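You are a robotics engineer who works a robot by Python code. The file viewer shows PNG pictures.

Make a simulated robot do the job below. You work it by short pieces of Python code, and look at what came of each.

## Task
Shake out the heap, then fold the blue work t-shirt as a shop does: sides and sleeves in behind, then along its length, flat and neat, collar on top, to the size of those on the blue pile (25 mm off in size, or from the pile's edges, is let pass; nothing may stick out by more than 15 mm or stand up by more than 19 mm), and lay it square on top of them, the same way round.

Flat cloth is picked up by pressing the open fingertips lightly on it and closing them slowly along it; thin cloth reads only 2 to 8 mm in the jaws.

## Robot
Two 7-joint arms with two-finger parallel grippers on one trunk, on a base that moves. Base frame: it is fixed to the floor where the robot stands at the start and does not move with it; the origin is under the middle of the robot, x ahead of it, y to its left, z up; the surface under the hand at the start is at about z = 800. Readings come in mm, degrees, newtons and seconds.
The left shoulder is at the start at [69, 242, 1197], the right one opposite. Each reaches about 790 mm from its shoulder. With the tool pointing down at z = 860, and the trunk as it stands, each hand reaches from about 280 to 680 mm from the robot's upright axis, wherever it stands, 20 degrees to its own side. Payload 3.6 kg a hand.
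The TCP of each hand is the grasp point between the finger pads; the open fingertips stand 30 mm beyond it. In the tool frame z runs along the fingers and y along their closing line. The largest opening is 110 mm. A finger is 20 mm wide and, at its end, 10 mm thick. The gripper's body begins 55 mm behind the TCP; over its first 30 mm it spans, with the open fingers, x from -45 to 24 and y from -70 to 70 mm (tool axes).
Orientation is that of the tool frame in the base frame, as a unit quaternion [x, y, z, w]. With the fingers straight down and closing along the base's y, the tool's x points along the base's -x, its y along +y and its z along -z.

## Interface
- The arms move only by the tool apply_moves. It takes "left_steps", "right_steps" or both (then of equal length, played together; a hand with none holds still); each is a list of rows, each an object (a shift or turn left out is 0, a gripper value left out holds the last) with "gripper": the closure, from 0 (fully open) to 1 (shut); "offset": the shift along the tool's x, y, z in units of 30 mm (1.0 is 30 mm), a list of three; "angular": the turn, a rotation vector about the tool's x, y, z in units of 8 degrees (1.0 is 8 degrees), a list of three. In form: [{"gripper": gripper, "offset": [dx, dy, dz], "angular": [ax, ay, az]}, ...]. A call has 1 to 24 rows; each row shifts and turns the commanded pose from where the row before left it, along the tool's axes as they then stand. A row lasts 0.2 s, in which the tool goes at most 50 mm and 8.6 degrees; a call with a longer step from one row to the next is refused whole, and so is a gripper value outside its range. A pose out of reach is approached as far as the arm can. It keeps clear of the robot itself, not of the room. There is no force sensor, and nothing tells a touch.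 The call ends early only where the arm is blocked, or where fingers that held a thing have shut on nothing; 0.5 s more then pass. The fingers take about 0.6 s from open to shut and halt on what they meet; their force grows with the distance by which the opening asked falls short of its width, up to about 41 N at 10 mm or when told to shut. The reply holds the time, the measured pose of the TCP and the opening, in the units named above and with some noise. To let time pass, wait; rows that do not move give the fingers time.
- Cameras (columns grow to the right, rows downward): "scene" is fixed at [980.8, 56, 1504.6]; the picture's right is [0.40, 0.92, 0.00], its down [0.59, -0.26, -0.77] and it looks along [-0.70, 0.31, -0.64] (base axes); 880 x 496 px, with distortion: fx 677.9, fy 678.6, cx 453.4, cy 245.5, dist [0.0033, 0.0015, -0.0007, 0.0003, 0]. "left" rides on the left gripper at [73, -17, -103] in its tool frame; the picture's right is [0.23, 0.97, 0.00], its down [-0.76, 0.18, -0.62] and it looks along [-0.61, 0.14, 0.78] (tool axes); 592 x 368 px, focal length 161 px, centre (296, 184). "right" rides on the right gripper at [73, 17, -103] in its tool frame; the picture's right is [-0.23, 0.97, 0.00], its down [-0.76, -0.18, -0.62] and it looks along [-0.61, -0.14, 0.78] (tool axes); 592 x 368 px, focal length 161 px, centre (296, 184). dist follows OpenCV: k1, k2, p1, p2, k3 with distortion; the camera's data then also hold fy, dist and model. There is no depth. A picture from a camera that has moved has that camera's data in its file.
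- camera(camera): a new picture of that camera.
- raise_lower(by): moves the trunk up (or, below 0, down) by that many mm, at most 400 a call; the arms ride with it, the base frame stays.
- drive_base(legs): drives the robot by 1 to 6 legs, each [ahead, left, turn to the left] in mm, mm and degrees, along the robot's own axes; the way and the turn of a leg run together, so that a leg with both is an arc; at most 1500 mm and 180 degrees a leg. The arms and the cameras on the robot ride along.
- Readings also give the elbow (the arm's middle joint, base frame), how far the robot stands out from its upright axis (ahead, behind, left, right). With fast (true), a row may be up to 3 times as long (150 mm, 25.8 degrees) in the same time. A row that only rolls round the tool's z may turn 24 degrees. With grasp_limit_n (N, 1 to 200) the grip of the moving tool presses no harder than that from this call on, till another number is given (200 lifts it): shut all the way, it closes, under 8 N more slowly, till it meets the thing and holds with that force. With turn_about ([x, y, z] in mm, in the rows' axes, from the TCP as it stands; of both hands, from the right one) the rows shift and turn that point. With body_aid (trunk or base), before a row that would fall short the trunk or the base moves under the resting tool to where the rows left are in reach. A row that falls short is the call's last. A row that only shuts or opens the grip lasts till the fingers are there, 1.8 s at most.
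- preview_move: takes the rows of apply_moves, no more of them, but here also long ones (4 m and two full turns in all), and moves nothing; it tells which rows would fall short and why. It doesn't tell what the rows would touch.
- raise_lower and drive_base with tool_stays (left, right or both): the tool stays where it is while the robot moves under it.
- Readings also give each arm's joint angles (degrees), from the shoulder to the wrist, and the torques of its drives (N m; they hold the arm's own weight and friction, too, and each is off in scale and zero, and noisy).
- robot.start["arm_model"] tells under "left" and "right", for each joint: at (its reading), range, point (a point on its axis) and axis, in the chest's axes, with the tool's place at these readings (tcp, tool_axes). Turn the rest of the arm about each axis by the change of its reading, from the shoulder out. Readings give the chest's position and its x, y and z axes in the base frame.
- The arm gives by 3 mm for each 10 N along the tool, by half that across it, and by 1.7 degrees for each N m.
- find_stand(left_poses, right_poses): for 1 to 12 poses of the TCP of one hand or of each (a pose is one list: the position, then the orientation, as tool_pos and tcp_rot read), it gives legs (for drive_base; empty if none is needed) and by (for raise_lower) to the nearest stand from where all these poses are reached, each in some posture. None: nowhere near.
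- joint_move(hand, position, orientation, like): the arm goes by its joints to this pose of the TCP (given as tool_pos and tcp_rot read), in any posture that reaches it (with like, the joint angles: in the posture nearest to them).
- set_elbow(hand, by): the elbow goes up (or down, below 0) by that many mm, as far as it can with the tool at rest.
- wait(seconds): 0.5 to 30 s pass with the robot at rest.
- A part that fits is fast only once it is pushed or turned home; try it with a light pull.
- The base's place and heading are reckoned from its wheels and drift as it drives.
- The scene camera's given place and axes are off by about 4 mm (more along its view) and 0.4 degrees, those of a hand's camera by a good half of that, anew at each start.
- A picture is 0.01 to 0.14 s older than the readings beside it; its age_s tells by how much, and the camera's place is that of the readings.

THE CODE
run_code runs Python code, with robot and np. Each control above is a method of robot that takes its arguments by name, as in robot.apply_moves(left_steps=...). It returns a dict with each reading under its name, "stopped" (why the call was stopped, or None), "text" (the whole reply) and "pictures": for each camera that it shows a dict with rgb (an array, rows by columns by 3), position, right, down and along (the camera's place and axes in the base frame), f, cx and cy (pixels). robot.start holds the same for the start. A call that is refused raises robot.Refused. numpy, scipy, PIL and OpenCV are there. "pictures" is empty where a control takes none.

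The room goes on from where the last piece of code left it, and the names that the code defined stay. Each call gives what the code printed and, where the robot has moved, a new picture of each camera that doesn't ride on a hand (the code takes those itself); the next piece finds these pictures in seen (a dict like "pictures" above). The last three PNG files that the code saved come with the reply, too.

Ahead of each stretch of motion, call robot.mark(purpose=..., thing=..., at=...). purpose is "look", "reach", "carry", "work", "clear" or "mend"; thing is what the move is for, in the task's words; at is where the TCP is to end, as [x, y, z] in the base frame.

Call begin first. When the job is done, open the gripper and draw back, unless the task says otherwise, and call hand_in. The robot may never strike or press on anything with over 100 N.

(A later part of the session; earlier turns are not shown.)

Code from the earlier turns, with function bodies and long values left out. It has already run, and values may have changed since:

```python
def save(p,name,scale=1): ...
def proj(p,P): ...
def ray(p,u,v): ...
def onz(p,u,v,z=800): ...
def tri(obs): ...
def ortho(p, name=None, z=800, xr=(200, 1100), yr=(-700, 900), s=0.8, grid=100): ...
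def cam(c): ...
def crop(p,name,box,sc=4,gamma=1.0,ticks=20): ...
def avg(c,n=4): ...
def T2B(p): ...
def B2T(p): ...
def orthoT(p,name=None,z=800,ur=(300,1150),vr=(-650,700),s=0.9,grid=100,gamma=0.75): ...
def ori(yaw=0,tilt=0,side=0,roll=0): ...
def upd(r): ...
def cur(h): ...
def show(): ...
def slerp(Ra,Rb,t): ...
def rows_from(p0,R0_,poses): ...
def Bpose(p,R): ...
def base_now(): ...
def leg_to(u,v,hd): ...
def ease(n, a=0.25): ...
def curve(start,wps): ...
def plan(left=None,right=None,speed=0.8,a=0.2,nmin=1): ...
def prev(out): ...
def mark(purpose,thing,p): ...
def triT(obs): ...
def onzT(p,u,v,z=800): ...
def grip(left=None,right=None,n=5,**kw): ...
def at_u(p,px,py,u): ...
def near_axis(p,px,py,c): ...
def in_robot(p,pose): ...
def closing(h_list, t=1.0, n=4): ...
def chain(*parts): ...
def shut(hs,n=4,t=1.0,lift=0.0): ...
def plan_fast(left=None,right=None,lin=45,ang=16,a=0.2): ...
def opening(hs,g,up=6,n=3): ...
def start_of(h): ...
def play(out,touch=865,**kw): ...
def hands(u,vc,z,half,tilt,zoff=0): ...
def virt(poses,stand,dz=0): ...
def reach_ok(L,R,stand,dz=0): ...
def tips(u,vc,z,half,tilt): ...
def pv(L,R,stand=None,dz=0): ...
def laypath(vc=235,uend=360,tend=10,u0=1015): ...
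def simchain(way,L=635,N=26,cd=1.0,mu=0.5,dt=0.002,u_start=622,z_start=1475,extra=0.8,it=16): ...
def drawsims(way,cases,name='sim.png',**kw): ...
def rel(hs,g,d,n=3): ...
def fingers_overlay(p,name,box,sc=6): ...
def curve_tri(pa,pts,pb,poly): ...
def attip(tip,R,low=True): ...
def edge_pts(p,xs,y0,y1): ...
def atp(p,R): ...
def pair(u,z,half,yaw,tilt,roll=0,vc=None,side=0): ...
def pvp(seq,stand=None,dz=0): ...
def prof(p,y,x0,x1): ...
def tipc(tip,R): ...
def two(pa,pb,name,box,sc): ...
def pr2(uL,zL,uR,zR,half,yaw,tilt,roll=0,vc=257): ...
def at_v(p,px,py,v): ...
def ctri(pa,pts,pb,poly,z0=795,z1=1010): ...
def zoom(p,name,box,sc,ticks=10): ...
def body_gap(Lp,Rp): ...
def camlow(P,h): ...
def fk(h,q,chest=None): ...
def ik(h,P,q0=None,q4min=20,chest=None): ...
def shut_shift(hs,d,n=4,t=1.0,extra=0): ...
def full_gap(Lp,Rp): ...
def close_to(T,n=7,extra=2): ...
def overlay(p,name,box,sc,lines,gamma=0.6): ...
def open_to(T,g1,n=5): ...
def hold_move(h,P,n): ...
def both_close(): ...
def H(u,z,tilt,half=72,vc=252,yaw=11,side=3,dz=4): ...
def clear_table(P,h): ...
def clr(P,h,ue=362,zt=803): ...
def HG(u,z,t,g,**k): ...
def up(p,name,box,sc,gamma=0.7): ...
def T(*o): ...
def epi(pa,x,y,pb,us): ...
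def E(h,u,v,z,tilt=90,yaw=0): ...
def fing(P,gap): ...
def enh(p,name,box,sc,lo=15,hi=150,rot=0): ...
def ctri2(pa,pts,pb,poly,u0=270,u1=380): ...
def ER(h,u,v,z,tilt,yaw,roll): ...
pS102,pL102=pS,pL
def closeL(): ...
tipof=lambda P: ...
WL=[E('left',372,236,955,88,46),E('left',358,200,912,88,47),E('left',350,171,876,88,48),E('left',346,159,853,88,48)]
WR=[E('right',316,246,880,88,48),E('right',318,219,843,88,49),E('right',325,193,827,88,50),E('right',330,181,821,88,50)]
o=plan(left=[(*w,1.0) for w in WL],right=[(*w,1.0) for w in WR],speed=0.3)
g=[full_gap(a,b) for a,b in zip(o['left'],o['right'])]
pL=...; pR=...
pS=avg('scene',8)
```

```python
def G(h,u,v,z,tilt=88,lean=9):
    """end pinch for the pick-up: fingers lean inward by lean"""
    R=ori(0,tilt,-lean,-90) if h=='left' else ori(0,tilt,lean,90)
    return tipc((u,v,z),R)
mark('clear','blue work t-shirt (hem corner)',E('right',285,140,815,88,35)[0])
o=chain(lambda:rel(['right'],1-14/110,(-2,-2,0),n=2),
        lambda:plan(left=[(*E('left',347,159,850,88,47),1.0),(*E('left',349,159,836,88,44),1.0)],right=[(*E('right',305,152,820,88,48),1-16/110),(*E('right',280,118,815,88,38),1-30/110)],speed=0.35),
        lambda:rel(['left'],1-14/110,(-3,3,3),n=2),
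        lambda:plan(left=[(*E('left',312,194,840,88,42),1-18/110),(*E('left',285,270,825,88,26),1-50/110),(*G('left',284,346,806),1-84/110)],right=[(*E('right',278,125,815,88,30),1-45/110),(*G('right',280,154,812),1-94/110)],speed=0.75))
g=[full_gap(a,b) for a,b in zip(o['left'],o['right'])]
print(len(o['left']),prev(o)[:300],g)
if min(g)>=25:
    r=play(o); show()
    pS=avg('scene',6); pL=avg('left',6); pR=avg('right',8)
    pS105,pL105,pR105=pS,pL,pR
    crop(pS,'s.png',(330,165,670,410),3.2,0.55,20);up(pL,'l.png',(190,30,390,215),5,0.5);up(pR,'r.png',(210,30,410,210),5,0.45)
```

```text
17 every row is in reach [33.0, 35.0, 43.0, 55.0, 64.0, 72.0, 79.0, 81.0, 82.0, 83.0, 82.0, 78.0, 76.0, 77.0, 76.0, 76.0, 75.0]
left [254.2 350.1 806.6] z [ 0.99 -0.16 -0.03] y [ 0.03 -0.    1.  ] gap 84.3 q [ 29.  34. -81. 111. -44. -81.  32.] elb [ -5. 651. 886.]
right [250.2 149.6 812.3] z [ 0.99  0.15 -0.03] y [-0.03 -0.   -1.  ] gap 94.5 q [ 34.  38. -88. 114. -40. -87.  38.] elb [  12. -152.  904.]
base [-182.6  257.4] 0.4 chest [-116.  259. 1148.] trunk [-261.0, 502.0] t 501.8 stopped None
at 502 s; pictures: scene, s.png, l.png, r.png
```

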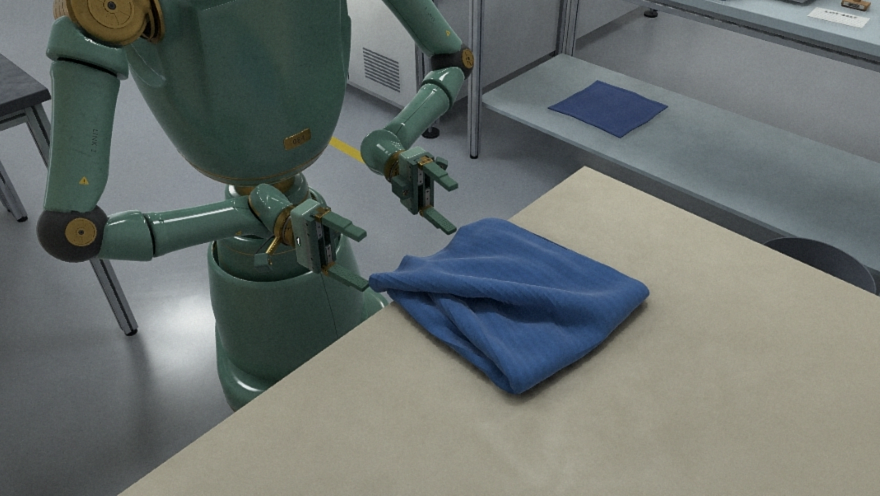

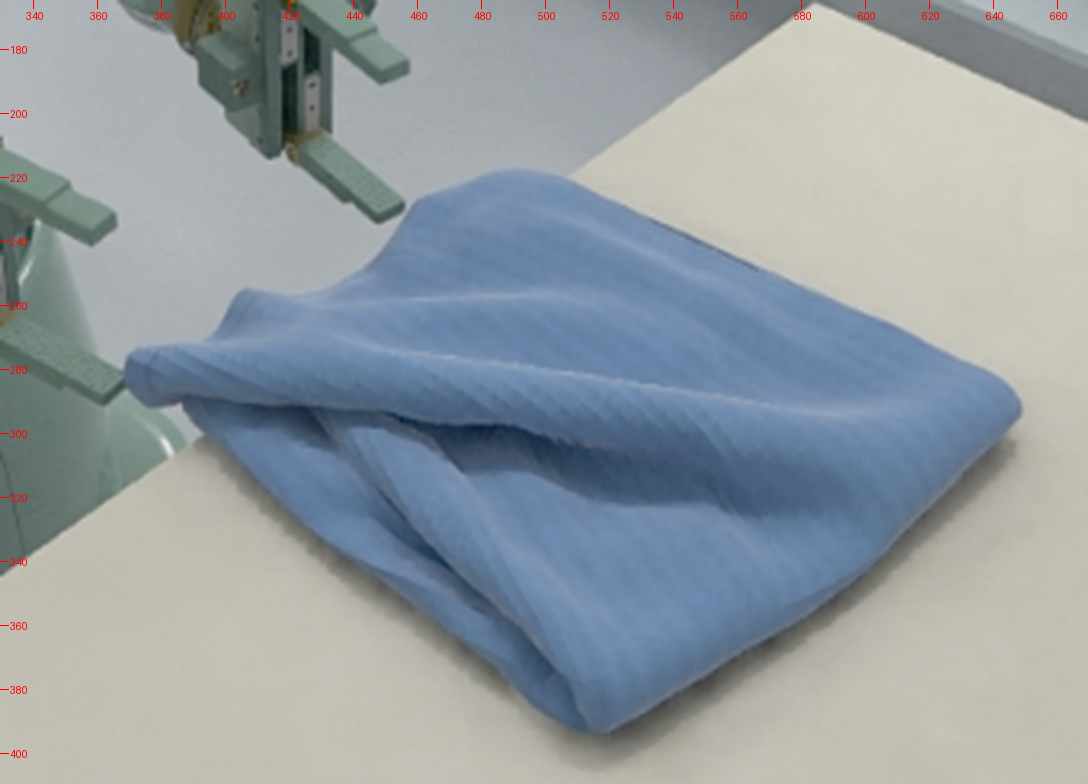

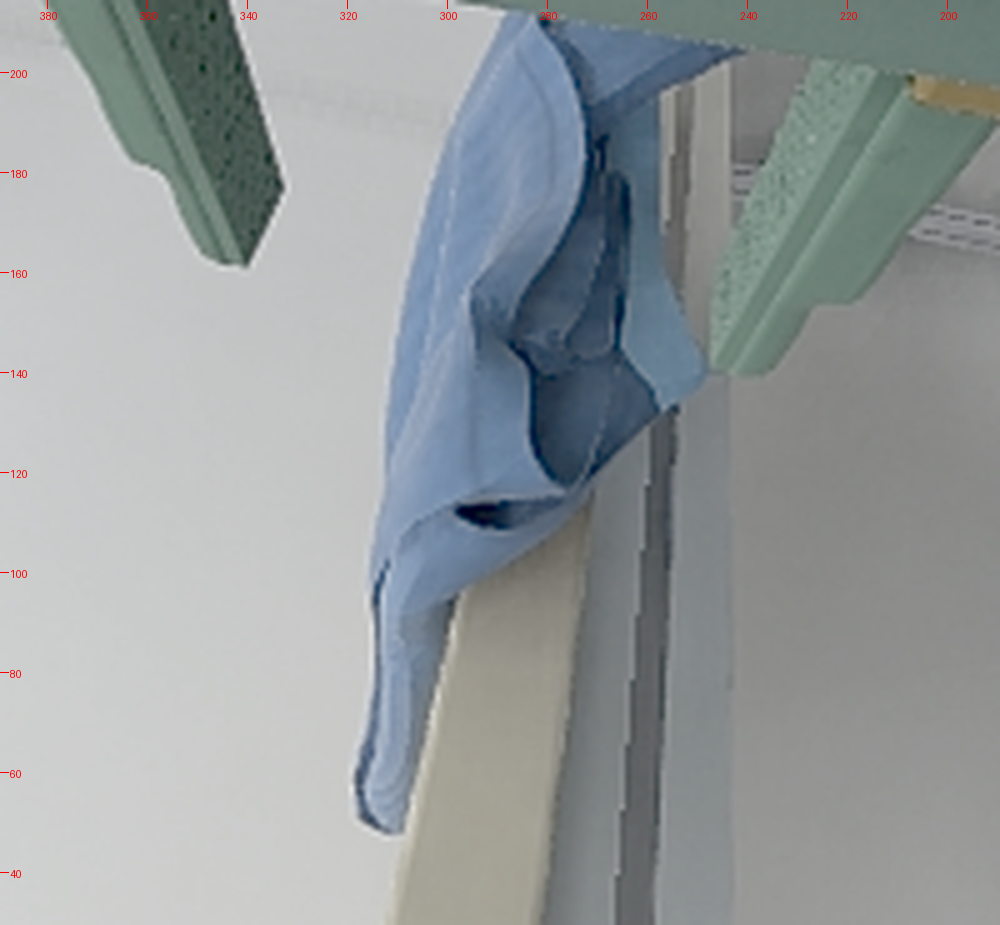

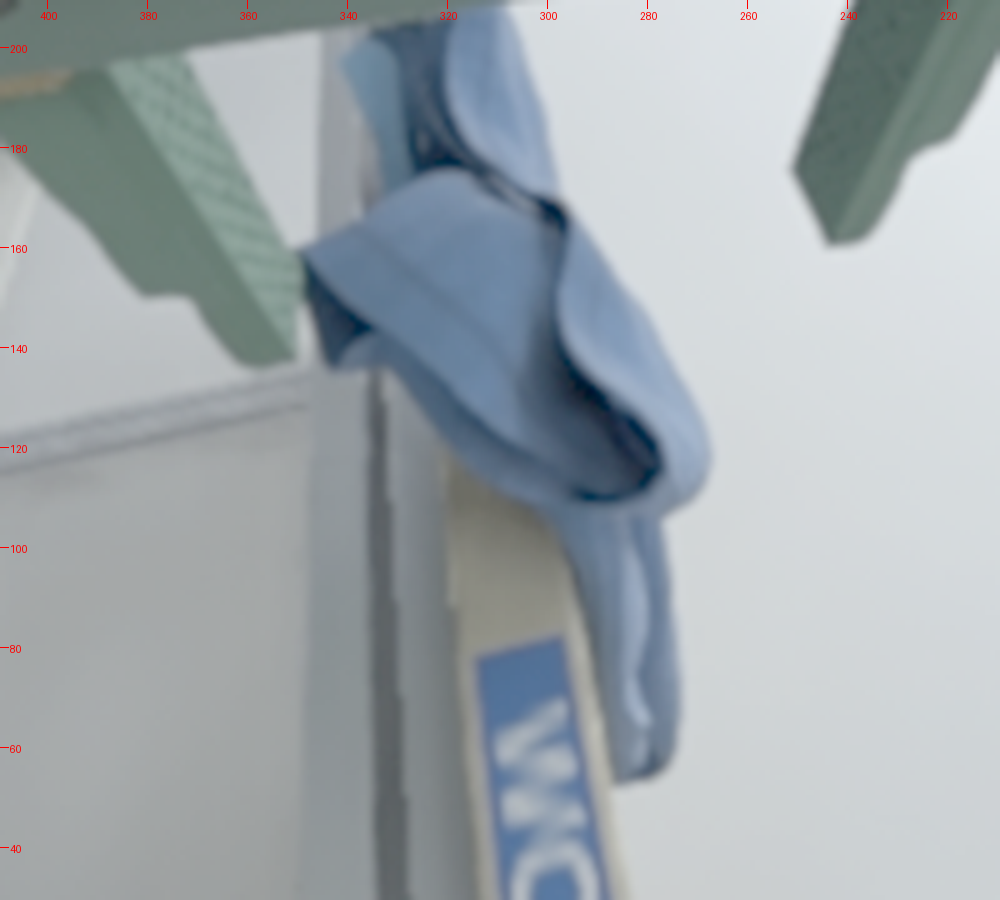

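```python
enh(pR,'r.png',(260,95,360,208),9,25,200,1); enh(pL,'l.png',(230,100,315,213),9,25,200,1)
print('flap-back edge')
for a in ctri2(pR,[(320,176),(327,173),(335,167),(342,163),(348,160)],pL,[(275,186),(268,192),(258,197),(248,201),(240,204)],260,370): print(a)
print('F hem R/S')
for a in ctri2(pR,[(320,195),(317,183),(307,174),(297,167),(298,150),(290,133),(278,120),(280,111),(292,109)],pS,[(440,250),(430,256),(415,257),(406,255),(398,266),(392,272),(372,273),(369,280),(372,288),(380,291)],270,370): print(a)
print('F hem L/S')
for a in ctri2(pL,[(282,209),(274,195),(272,182),(278,163),(287,148),(284,140),(283,125),(276,117)],pS,[(406,255),(415,257),(430,256),(445,247),(455,233),(460,227),(472,222),(485,218)],270,370): print(a)
for px in [(348,160),(343,137),(335,145),(320,130),(305,117),(292,109),(333,137),(320,118),(305,109)]:
    print(px,[at_u(pR,*px,u).tolist() for u in(285,300,315,330)])
```

```text
flap-back edge
((320, 176), [([335.0, 238.0, 789.0], 0.2)])
((327, 173), [([328.0, 228.0, 779.0], 0.1)])
((335, 167), [([325.0, 217.0, 768.0], 0.2)])
((342, 163), [([323.0, 210.0, 759.0], 0.1)])
((348, 160), [([321.0, 205.0, 752.0], 0.1)])
F hem R/S
((320, 195), [])
((317, 183), [([303.0, 218.0, 796.0], 2.5), ([338.0, 256.0, 796.0], 0.2), ([339.0, 256.0, 796.0], 0.2)])
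((307, 174), [([314.0, 208.0, 807.0], 1.7), ([349.0, 241.0, 809.0], 0.1)])
((297, 167), [([323.0, 200.0, 818.0], 2.1), ([360.0, 232.0, 822.0], 0.0)])
((298, 150), [([329.0, 179.0, 811.0], 0.2)])
((290, 133), [([338.0, 158.0, 816.0], 0.1)])
((278, 120), [([325.0, 134.0, 823.0], 0.9), ([328.0, 135.0, 824.0], 0.6), ([329.0, 136.0, 824.0], 0.4), ([332.0, 137.0, 824.0], 0.2)])
((280, 111), [([325.0, 125.0, 819.0], 0.1)])
((292, 109), [([322.0, 125.0, 806.0], 0.1)])
F hem L/S
((282, 209), [([321.0, 202.0, 811.0], 0.1)])
((274, 195), [([326.0, 230.0, 793.0], 0.0)])
((272, 182), [([330.0, 256.0, 786.0], 0.1)])
((278, 163), [([327.0, 297.0, 789.0], 0.1)])
((287, 148), [([323.0, 327.0, 797.0], 0.1)])
((284, 140), [([320.0, 338.0, 791.0], 0.1)])
((283, 125), [([320.0, 356.0, 787.0], 0.1)])
((276, 117), [([314.0, 365.0, 780.0], 0.1)])
(348, 160) [[285.0, 173.0, 762.0], [300.0, 187.0, 758.0], [315.0, 200.0, 753.0], [330.0, 214.0, 749.0]]
(343, 137) [[285.0, 145.0, 767.0], [300.0, 156.0, 763.0], [315.0, 166.0, 759.0], [330.0, 176.0, 755.0]]
(335, 145) [[285.0, 152.0, 774.0], [300.0, 163.0, 771.0], [315.0, 174.0, 768.0], [330.0, 185.0, 765.0]]
(320, 130) [[285.0, 133.0, 786.0], [300.0, 142.0, 784.0], [315.0, 151.0, 783.0], [330.0, 160.0, 781.0]]
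(305, 117) [[285.0, 119.0, 796.0], [300.0, 126.0, 796.0], [315.0, 133.0, 796.0], [330.0, 140.0, 795.0]]
(292, 109) [[285.0, 111.0, 805.0], [300.0, 117.0, 805.0], [315.0, 123.0, 806.0], [330.0, 129.0, 807.0]]
(333, 137) [[285.0, 143.0, 776.0], [300.0, 153.0, 773.0], [315.0, 163.0, 770.0], [330.0, 173.0, 767.0]]
(320, 118) [[285.0, 123.0, 785.0], [300.0, 131.0, 783.0], [315.0, 138.0, 781.0], [330.0, 146.0, 780.0]]
(305, 109) [[285.0, 113.0, 795.0], [300.0, 120.0, 795.0], [315.0, 126.0, 794.0], [330.0, 132.0, 794.0]]
at 502 s; pictures: r.png, l.png
```

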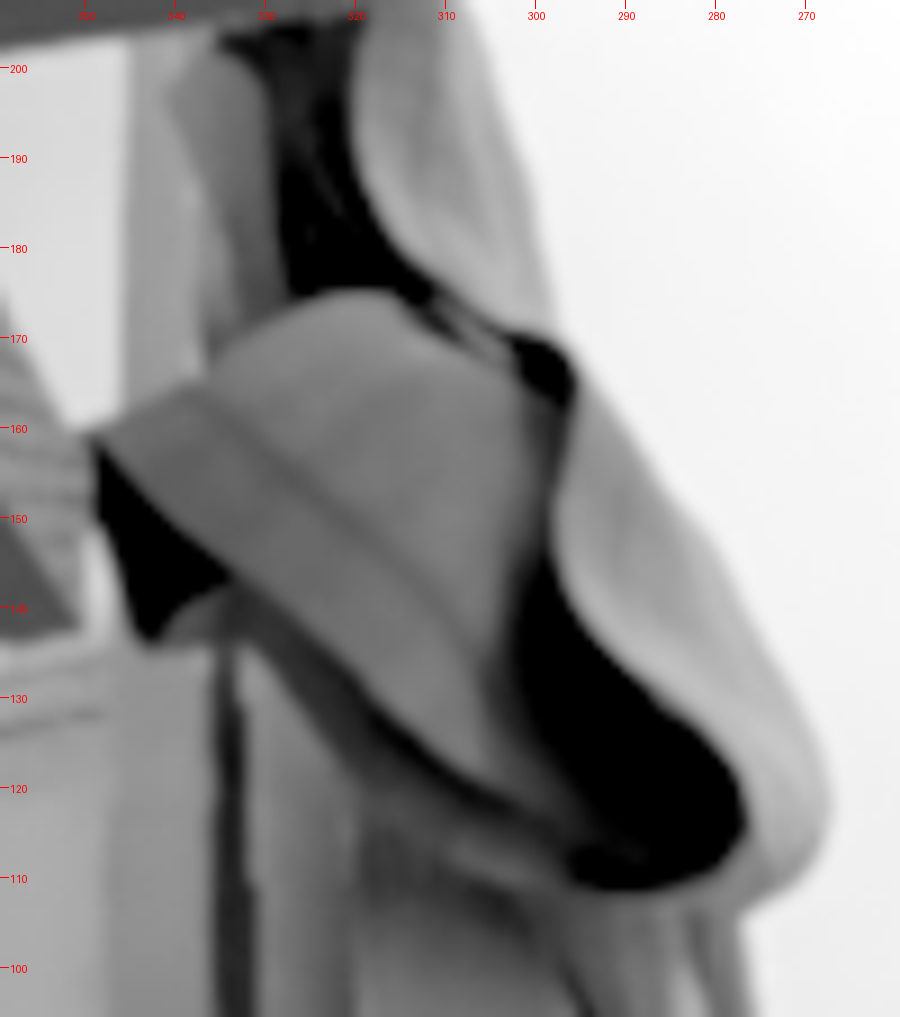

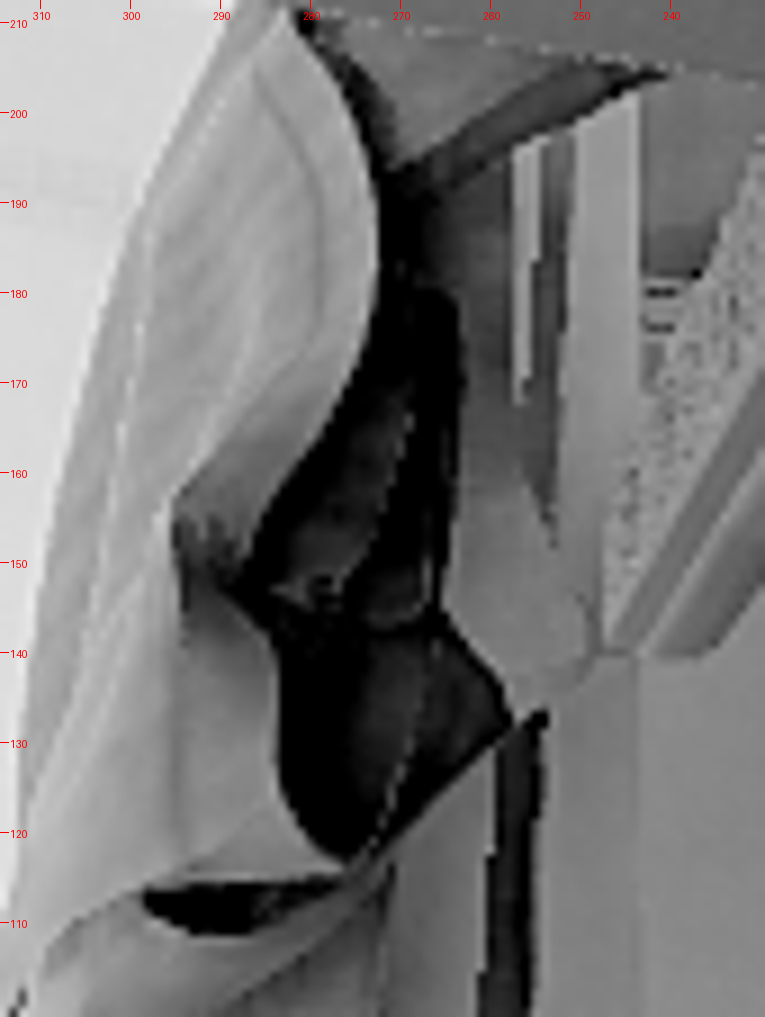

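```python
Lp=G('left',351,341,803,88,9); Rp=G('right',349,161,799,88,13)
mark('reach','blue work t-shirt (both near corners)',(Lp[0]+Rp[0])/2)
o=plan(left=[(*G('left',312,346,803),1-86/110),(*Lp,1-86/110)],right=[(*G('right',300,152,799,88,12),0.0),(*Rp,0.0)],speed=0.3)
print(len(o['left']),prev(o)[:300],full_gap(Lp,Rp))
r=play(o); show()
pS=avg('scene',4); pL=avg('left',6); pR=avg('right',8)
pS106,pL106,pR106=pS,pL,pR
crop(pS,'s.png',(350,175,550,325),5,0.55,20);up(pL,'l.png',(190,30,390,215),5,0.5);up(pR,'r.png',(210,30,410,210),5,0.45)
```

```text
5 every row is in reach 71.0
left [321.6 344.3 803.6] z [ 0.99 -0.16 -0.03] y [ 0.03 -0.    1.  ] gap 84.3 q [ 37.  30. -79. 101. -41. -74.  33.] elb [ 32. 632. 892.]
right [320.4 154.1 800.2] z [ 0.98  0.22 -0.03] y [-0.03 -0.   -1.  ] gap 109.9 q [ 44.  36. -88. 103. -40. -76.  41.] elb [  52. -141.  918.]
base [-182.6  257.4] 0.4 chest [-116.  259. 1148.] trunk [-261.0, 502.0] t 503.3 stopped None
at 504 s; pictures: scene, s.png, l.png, r.png
```

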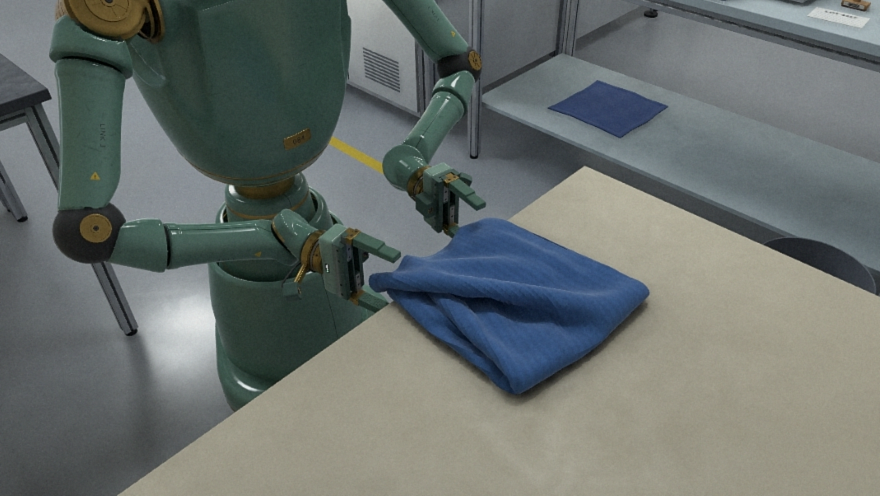

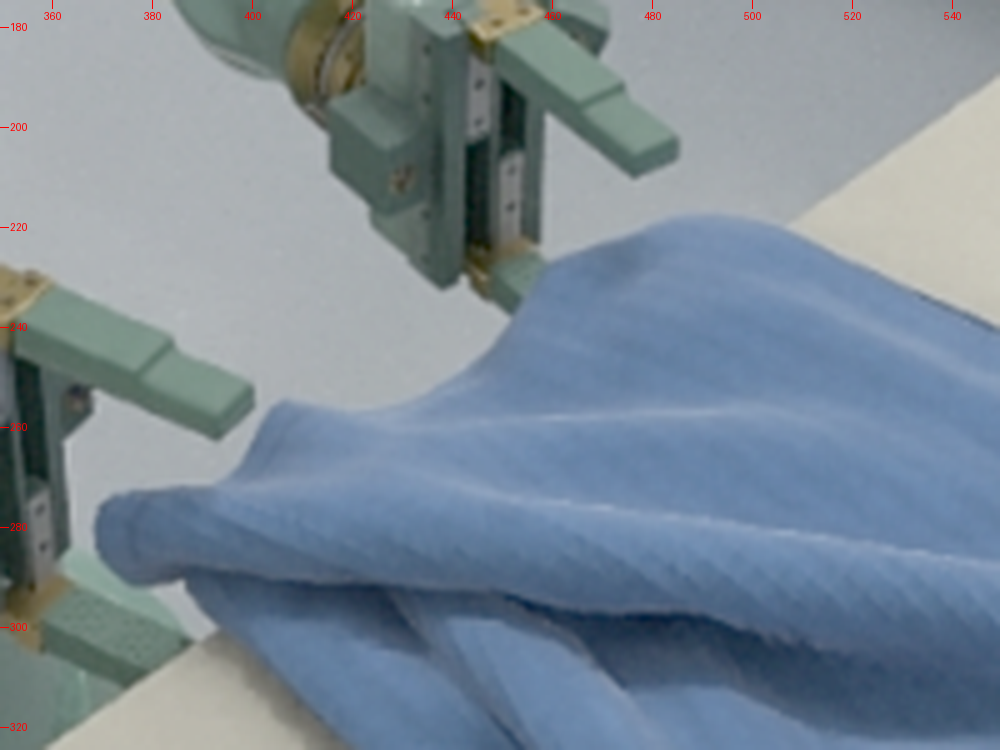

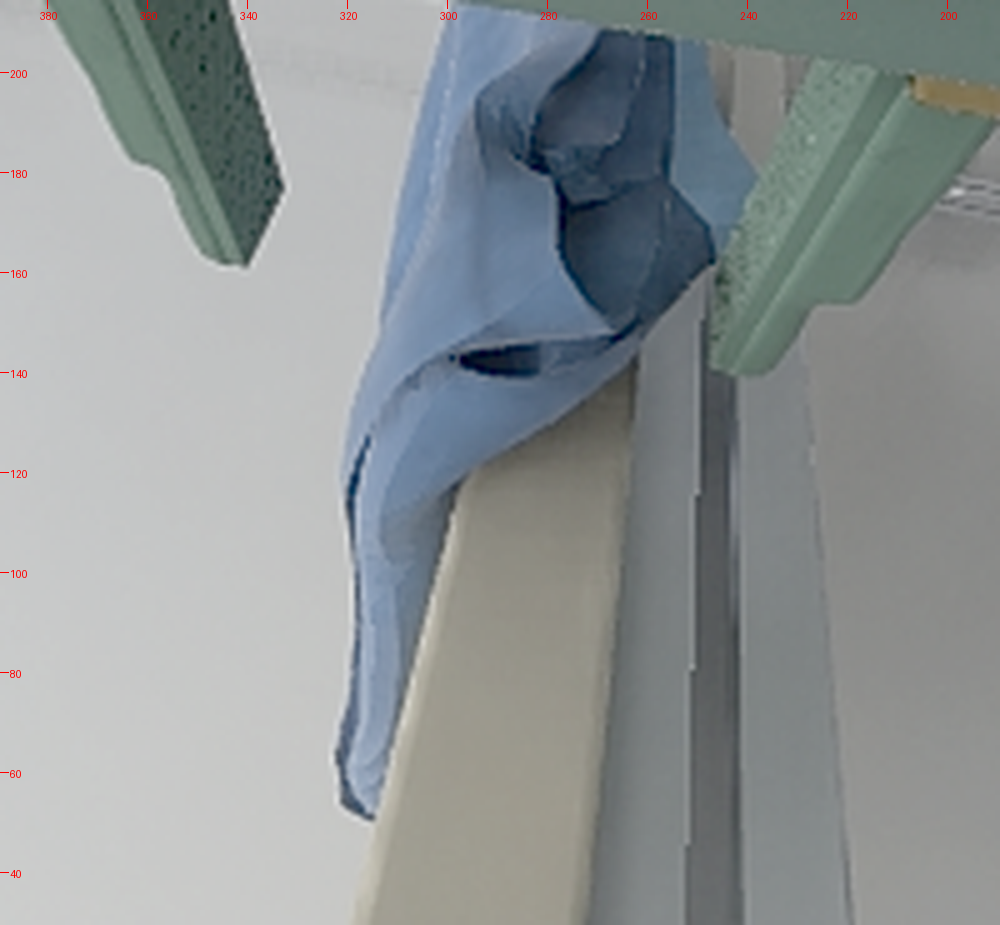

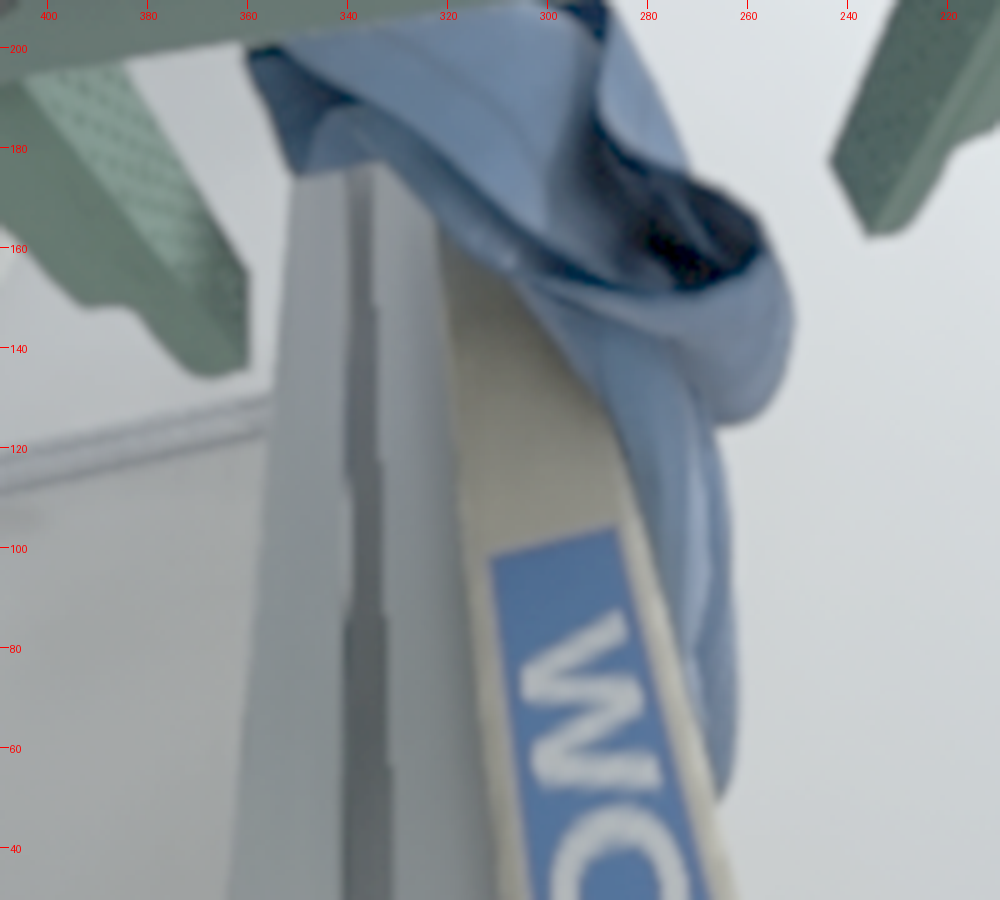

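```python
enh(pL,'l.png',(230,115,325,212),9.5,22,200,1)
for n,a,b in [('rimcorner',(276,117),(265,149)),('wave',(287,147),(283,181)),('neck',(257,132),(247,162)),('ribseam',(266,144),(256,179)),('rim slit',(298,113),(299,143)),('flapfold',(281,140),(277,173)),('F',(283,126),(277,163))]:
    print(n,T((pL105,*a),(pL106,*b)))
for n,a,b in [('tip',(348,160),(360,199)),('ff corner',(343,137),(350,174)),('rim bottom',(292,109),(277,151)),('rim top',(277,117),(258,161)),('F wave',(298,149),(290,188))]:
    print(n,T((pR105,*a),(pR106,*b)))
for px in [(283,118),(288,130),(300,145),(308,154),(322,166),(333,177)]:
    print(px,[at_u(pR,*px,u).tolist() for u in(330,345,360)])
```

```text
rimcorner ([335.0, 355.0, 777.0], [0.8, 0.8])
wave ([344.0, 313.0, 796.0], [0.2, 0.2])
neck ([358.0, 316.0, 755.0], [1.2, 1.2])
ribseam ([338.0, 315.0, 770.0], [0.2, 0.2])
rim slit ([344.0, 361.0, 801.0], [0.6, 0.6])
flapfold ([347.0, 320.0, 788.0], [0.8, 0.8])
F ([326.0, 351.0, 787.0], [0.2, 0.2])
tip ([323.0, 207.0, 749.0], [2.2, 2.2])
ff corner ([334.0, 178.0, 754.0], [0.0, 0.0])
rim bottom ([321.0, 125.0, 807.0], [0.4, 0.4])
rim top ([322.0, 130.0, 823.0], [0.3, 0.3])
F wave ([333.0, 180.0, 812.0], [0.2, 0.2])
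(283, 118) [[330.0, 109.0, 798.0], [345.0, 116.0, 800.0], [360.0, 124.0, 802.0]]
(288, 130) [[330.0, 117.0, 797.0], [345.0, 126.0, 799.0], [360.0, 135.0, 801.0]]
(300, 145) [[330.0, 131.0, 792.0], [345.0, 142.0, 793.0], [360.0, 154.0, 794.0]]
(308, 154) [[330.0, 141.0, 788.0], [345.0, 154.0, 788.0], [360.0, 166.0, 788.0]]
(322, 166) [[330.0, 156.0, 779.0], [345.0, 172.0, 777.0], [360.0, 187.0, 776.0]]
(333, 177) [[330.0, 173.0, 770.0], [345.0, 191.0, 768.0], [360.0, 209.0, 765.0]]
at 504 s; pictures: l.png
```

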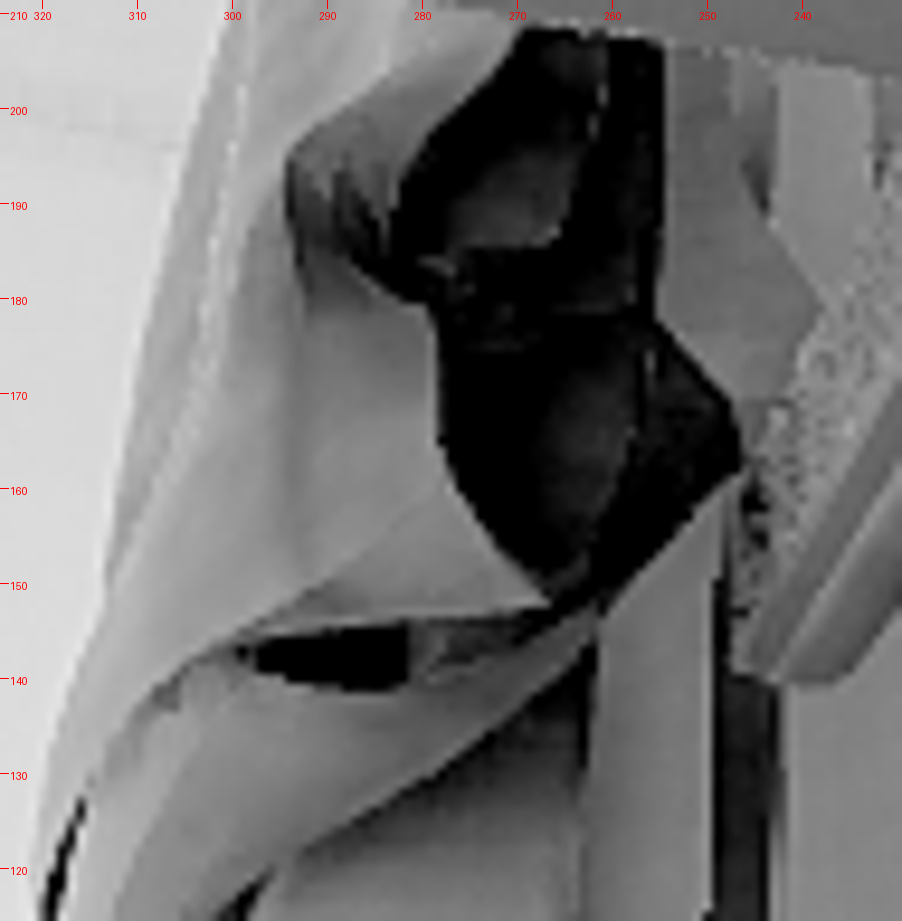

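```python
for a in ctri2(pL,[(248,161),(254,154),(261,146),(270,138),(282,128),(296,120)],pL105,[(257,132),(264,125),(272,117),(277,111),(287,103),(297,97)],300,380): print(a)
print('table top edge / bottom edge')
def tri_line(pa,A,pb,B):
    def plane(p,P):
        o=B2T(p['position']); n=np.cross(B2T(ray(p,*P[0])),B2T(ray(p,*P[1]))); return n/np.linalg.norm(n),o
    (n1,o1),(n2,o2)=plane(pa,A),plane(pb,B)
    out=[]
    for v in(200,400,450):
        x=np.linalg.solve(np.array([n1,n2,[0,1,0]]),[n1@o1,n2@o2,v]); out.append(x.round(1).tolist())
    return out
up(pL,'l.png',(240,0,340,150),6.5,0.6); up(pL105,'l2.png',(240,0,340,150),6.5,0.6)
```

```text
((248, 161), [([336.0, 337.0, 763.0], 0.2), ([337.0, 336.0, 762.0], 0.1), ([339.0, 335.0, 762.0], 0.1), ([340.0, 334.0, 762.0], 0.2)])
((254, 154), [([346.0, 338.0, 765.0], 0.2), ([348.0, 337.0, 765.0], 0.1), ([349.0, 335.0, 765.0], 0.1), ([351.0, 334.0, 764.0], 0.2)])
((261, 146), [([360.0, 338.0, 769.0], 0.1), ([362.0, 337.0, 768.0], 0.0), ([364.0, 335.0, 768.0], 0.2)])
((270, 138), [([352.0, 354.0, 777.0], 0.1), ([354.0, 353.0, 777.0], 0.2)])
((282, 128), [([361.0, 361.0, 785.0], 0.2), ([363.0, 360.0, 785.0], 0.1)])
((296, 120), [([364.0, 370.0, 795.0], 0.2), ([366.0, 369.0, 796.0], 0.2)])
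table top edge / bottom edge
at 504 s; pictures: l.png, l2.png
```

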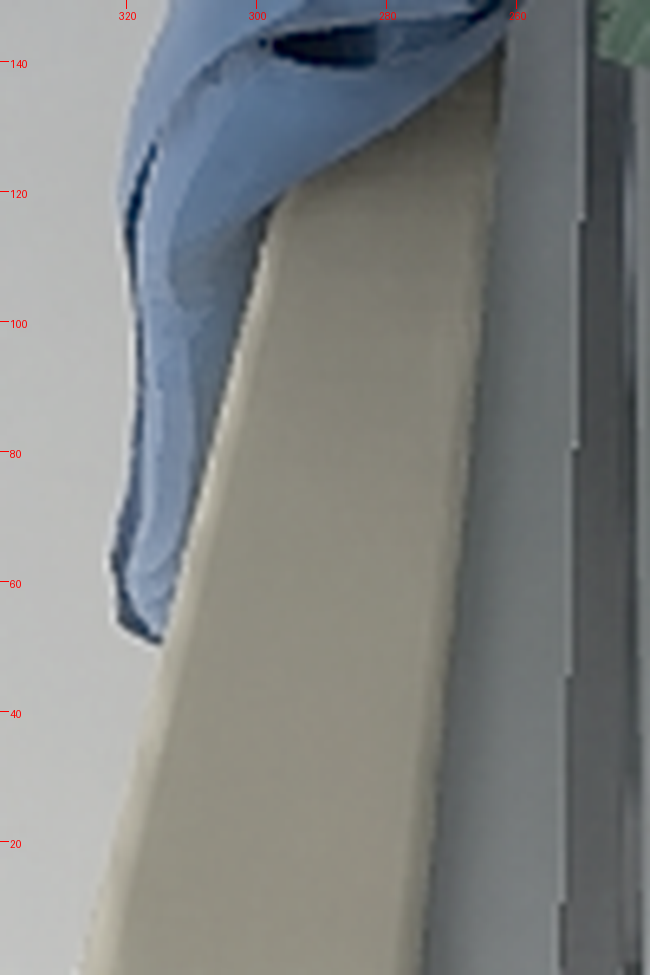

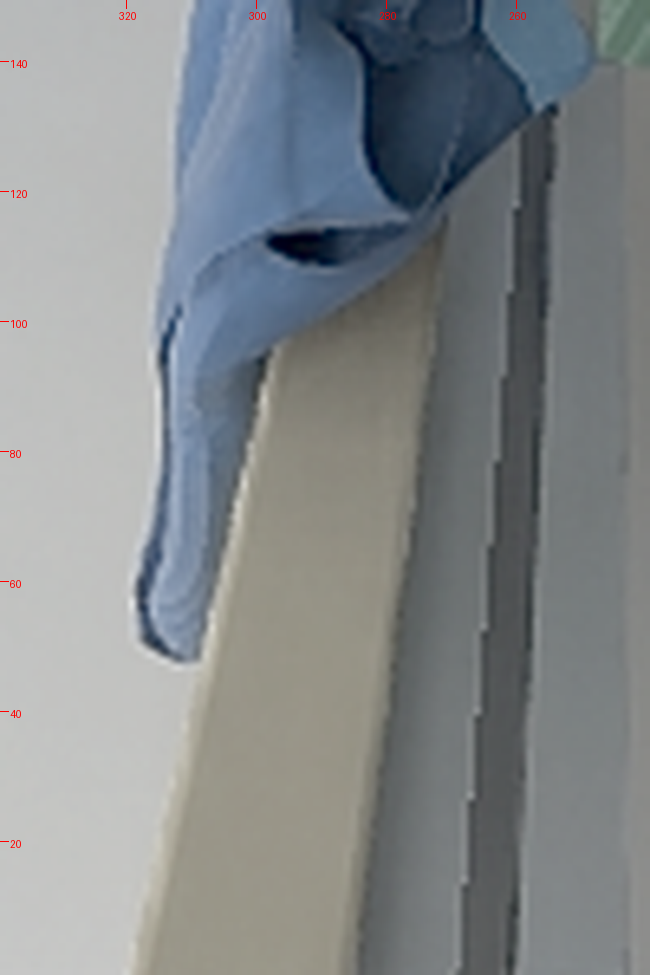

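```python
def edge_fit(p,xr,rows,sign):
    g=p['rgb'].astype(float); pts=[]
    for y in rows:
        a,b=xr(y); xs=np.arange(int(a),int(b)); yel=g[y,xs,0]-g[y,xs,2]
        d=np.diff(yel)*sign; k=d.argmax(); w=np.clip(d[max(k-1,0):k+2],0,None); pts.append(((xs[max(k-1,0):k+2][:len(w)]+.5)@w/w.sum(),y))
    pts=np.array(pts); c=np.polyfit(pts[:,1],pts[:,0],1); return [(np.polyval(c,y),y) for y in(rows[0],rows[-1])]
rowsA=list(range(2,46,2)); rowsB=list(range(2,104,3))
tA=edge_fit(pL,lambda y:(327-y*.26-7,327-y*.26+7),rowsA,-1); tB=edge_fit(pL105,lambda y:(319-y*.23-7,319-y*.23+7),rowsA,-1)
bA=edge_fit(pL,lambda y:(275-y*.095-6,275-y*.095+6),rowsB,1); bB=edge_fit(pL105,lambda y:(285-y*.123-6,285-y*.123+6),rowsB,1)
print(tA,tB,bA,bB)
for n,p,L in(('top A',pL,tA),('top B',pL105,tB),('bot A',pL,bA),('bot B',pL105,bB)):
    print(n,B2T(p['position']).round(),[[at_u(p,*q,u).tolist() for q in L] for u in(362,370)])
print(tri_line(pL,tA,pL105,tB)); print(tri_line(pL,bA,pL105,bB))
```

```text
[(np.float64(326.6373347608927), 2), (np.float64(316.255252768537), 44)] [(np.float64(319.32825140284245), 2), (np.float64(309.7154385930921), 44)] [(np.float64(274.98454951211227), 2), (np.float64(265.44739599336225), 101)] [(np.float64(284.998694133762), 2), (np.float64(272.3627400779316), 101)]
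top A [231. 434. 791.] [[[362.0, 439.0, 797.0], [362.0, 421.0, 797.0]], [[370.0, 439.0, 797.0], [370.0, 420.0, 797.0]]]
top B [163. 439. 793.] [[[362.0, 445.0, 797.0], [362.0, 418.0, 797.0]], [[370.0, 445.0, 797.0], [370.0, 417.0, 797.0]]]
bot A [231. 434. 791.] [[[362.0, 432.0, 769.0], [362.0, 380.0, 769.0]], [[370.0, 432.0, 768.0], [370.0, 376.0, 767.0]]]
bot B [163. 439. 793.] [[[362.0, 439.0, 769.0], [362.0, 359.0, 768.0]], [[370.0, 439.0, 769.0], [370.0, 356.0, 767.0]]]
[[318.5, 200.0, 794.2], [356.3, 400.0, 796.4], [365.8, 450.0, 797.0]]
[[367.8, 200.0, 765.7], [364.1, 400.0, 768.7], [363.1, 450.0, 769.5]]
at 504 s; pictures: none, as the robot has not moved
```

```python
Lf=[(357,337,755,843),(352,337,762,844),(345,337,770,845),(340,337,783,846),(342,337,797,846),(352,337,809,842),(361,337,816,832),(363,337,818,818)]
Rf=[(356,162,745,853),(357,162,756,854),(356,162,768,855),(351,162,781,856),(351,162,796,856),(356,162,810,852),(362,162,819,840),(364,162,822,822)]
o={'left':[(*G('left',u,v,(a+b)/2,88,9),min(1,1-(b-a)/110)) for u,v,a,b in Lf],'right':[(*G('right',u,v,(a+b)/2,88,13),min(1,1-(b-a)/110)) for u,v,a,b in Rf]}
for h in o: o[h]+= [o[h][-1]]*2
print(prev(o)[:200],[round(x[2],2) for x in o['right']])
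r=play(o); show()
pS=avg('scene',4); pL=avg('left',6); pR=avg('right',8)
pS107,pL107,pR107=pS,pL,pR
crop(pS,'s.png',(350,175,550,325),5,0.55,20);up(pL,'l.png',(220,60,370,215),6,0.5);up(pR,'r.png',(220,60,370,210),6,0.45)
```

```text
every row is in reach [0.02, 0.11, 0.21, 0.32, 0.45, 0.62, 0.81, 1, 1, 1]
left [333.1 341.1 818.8] z [ 0.99 -0.16 -0.03] y [0.03 0.   1.  ] gap 5.2 q [ 38.  30. -77. 102. -39. -72.  30.] elb [ 37. 631. 894.]
right [334.1 155.  822.9] z [ 0.98  0.22 -0.03] y [-0.03  0.   -1.  ] gap 5.9 q [ 45.  36. -86. 105. -37. -74.  37.] elb [  58. -143.  925.]
base [-182.6  257.4] 0.4 chest [-116.  259. 1148.] trunk [-261.0, 502.0] t 505.7 stopped None
at 509 s; pictures: scene, s.png, l.png, r.png
```

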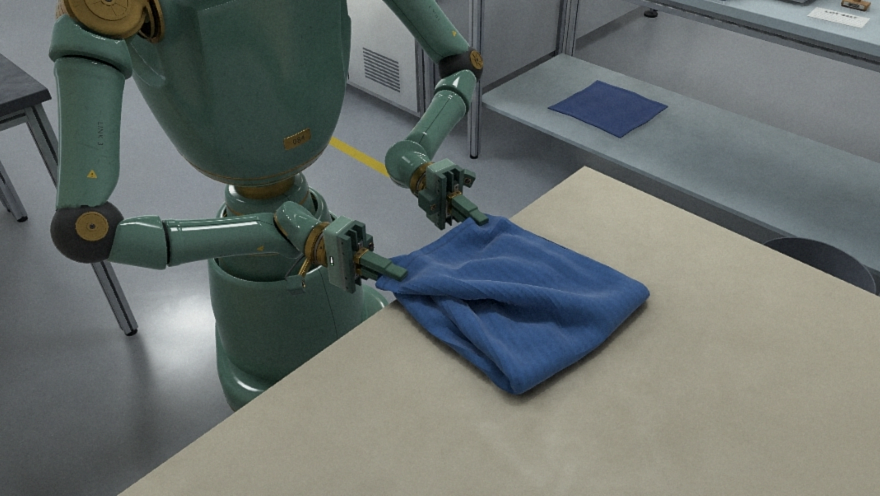

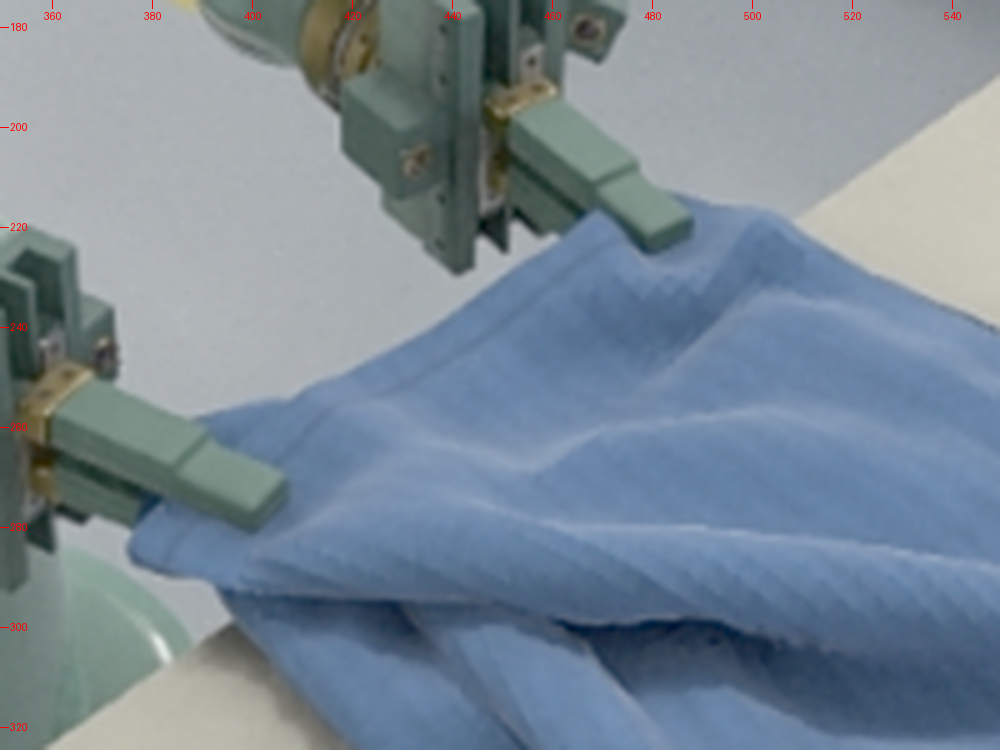

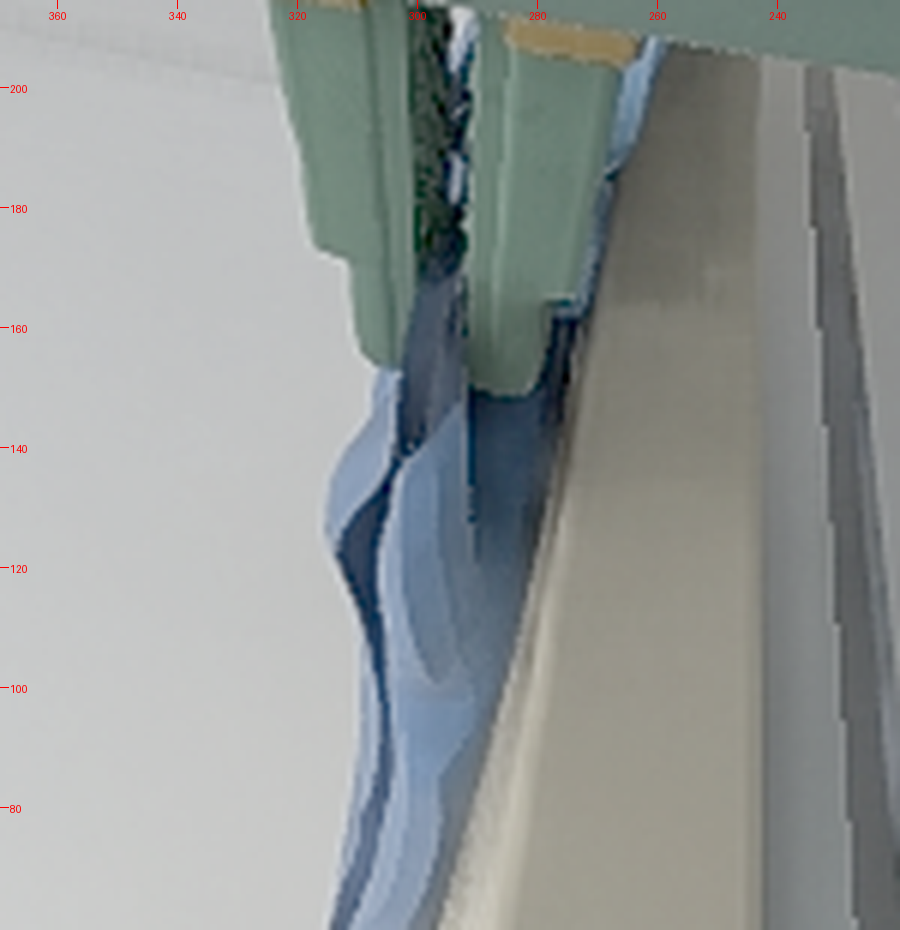

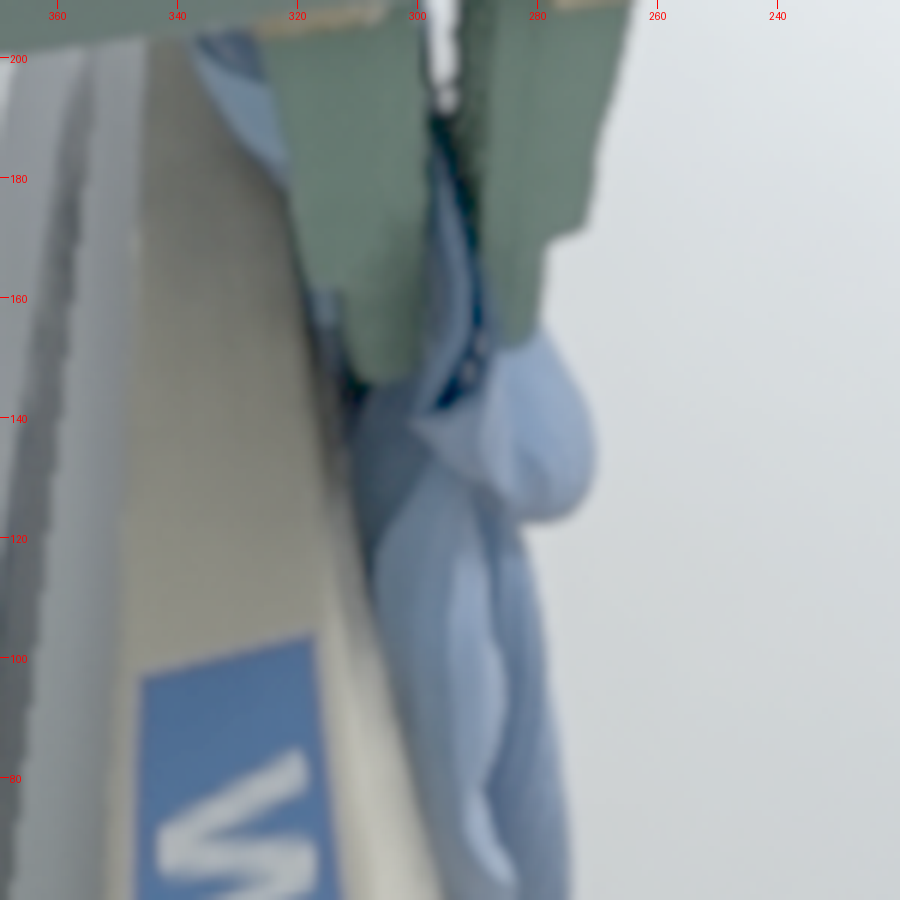

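```python
Lp=G('left',392,340,925,58,9); Rp=G('right',392,160,926,58,11)
mark('carry','blue work t-shirt (folded) to the blue pile',[855,-285,890])
o=plan(left=[(*G('left',365,338,850,82,9),1.0),(*Lp,1.0)],right=[(*G('right',365,161,853,82,12),1.0),(*Rp,1.0)],speed=0.55)
print(len(o['left']),prev(o)[:200])
r=play(o); show()
pS=avg('scene',4); pL=avg('left',5); pR=avg('right',6)
crop(pS,'s.png',(340,130,670,410),3.2,0.55,20);up(pL,'l.png',(150,0,400,215),4,0.5);up(pR,'r.png',(190,0,440,210),4,0.45)
```

```text
7 every row is in reach
left [366.3 343.8 940.6] z [ 0.84 -0.16 -0.52] y [0.53 0.   0.85] gap 5.2 q [ 52.  28. -57. 121.  34. -98.   0.] elb [104. 624. 939.]
right [366.7 154.3 942. ] z [ 0.83  0.19 -0.52] y [-0.53  0.   -0.85] gap 5.2 q [ 64.  38. -69. 124.  37. -90.   9.] elb [ 120. -155.  994.]
base [-182.6  257.4] 0.4 chest [-116.  259. 1148.] trunk [-261.0, 502.0] t 510.6 stopped None
at 511 s; pictures: scene, s.png, l.png, r.png
```

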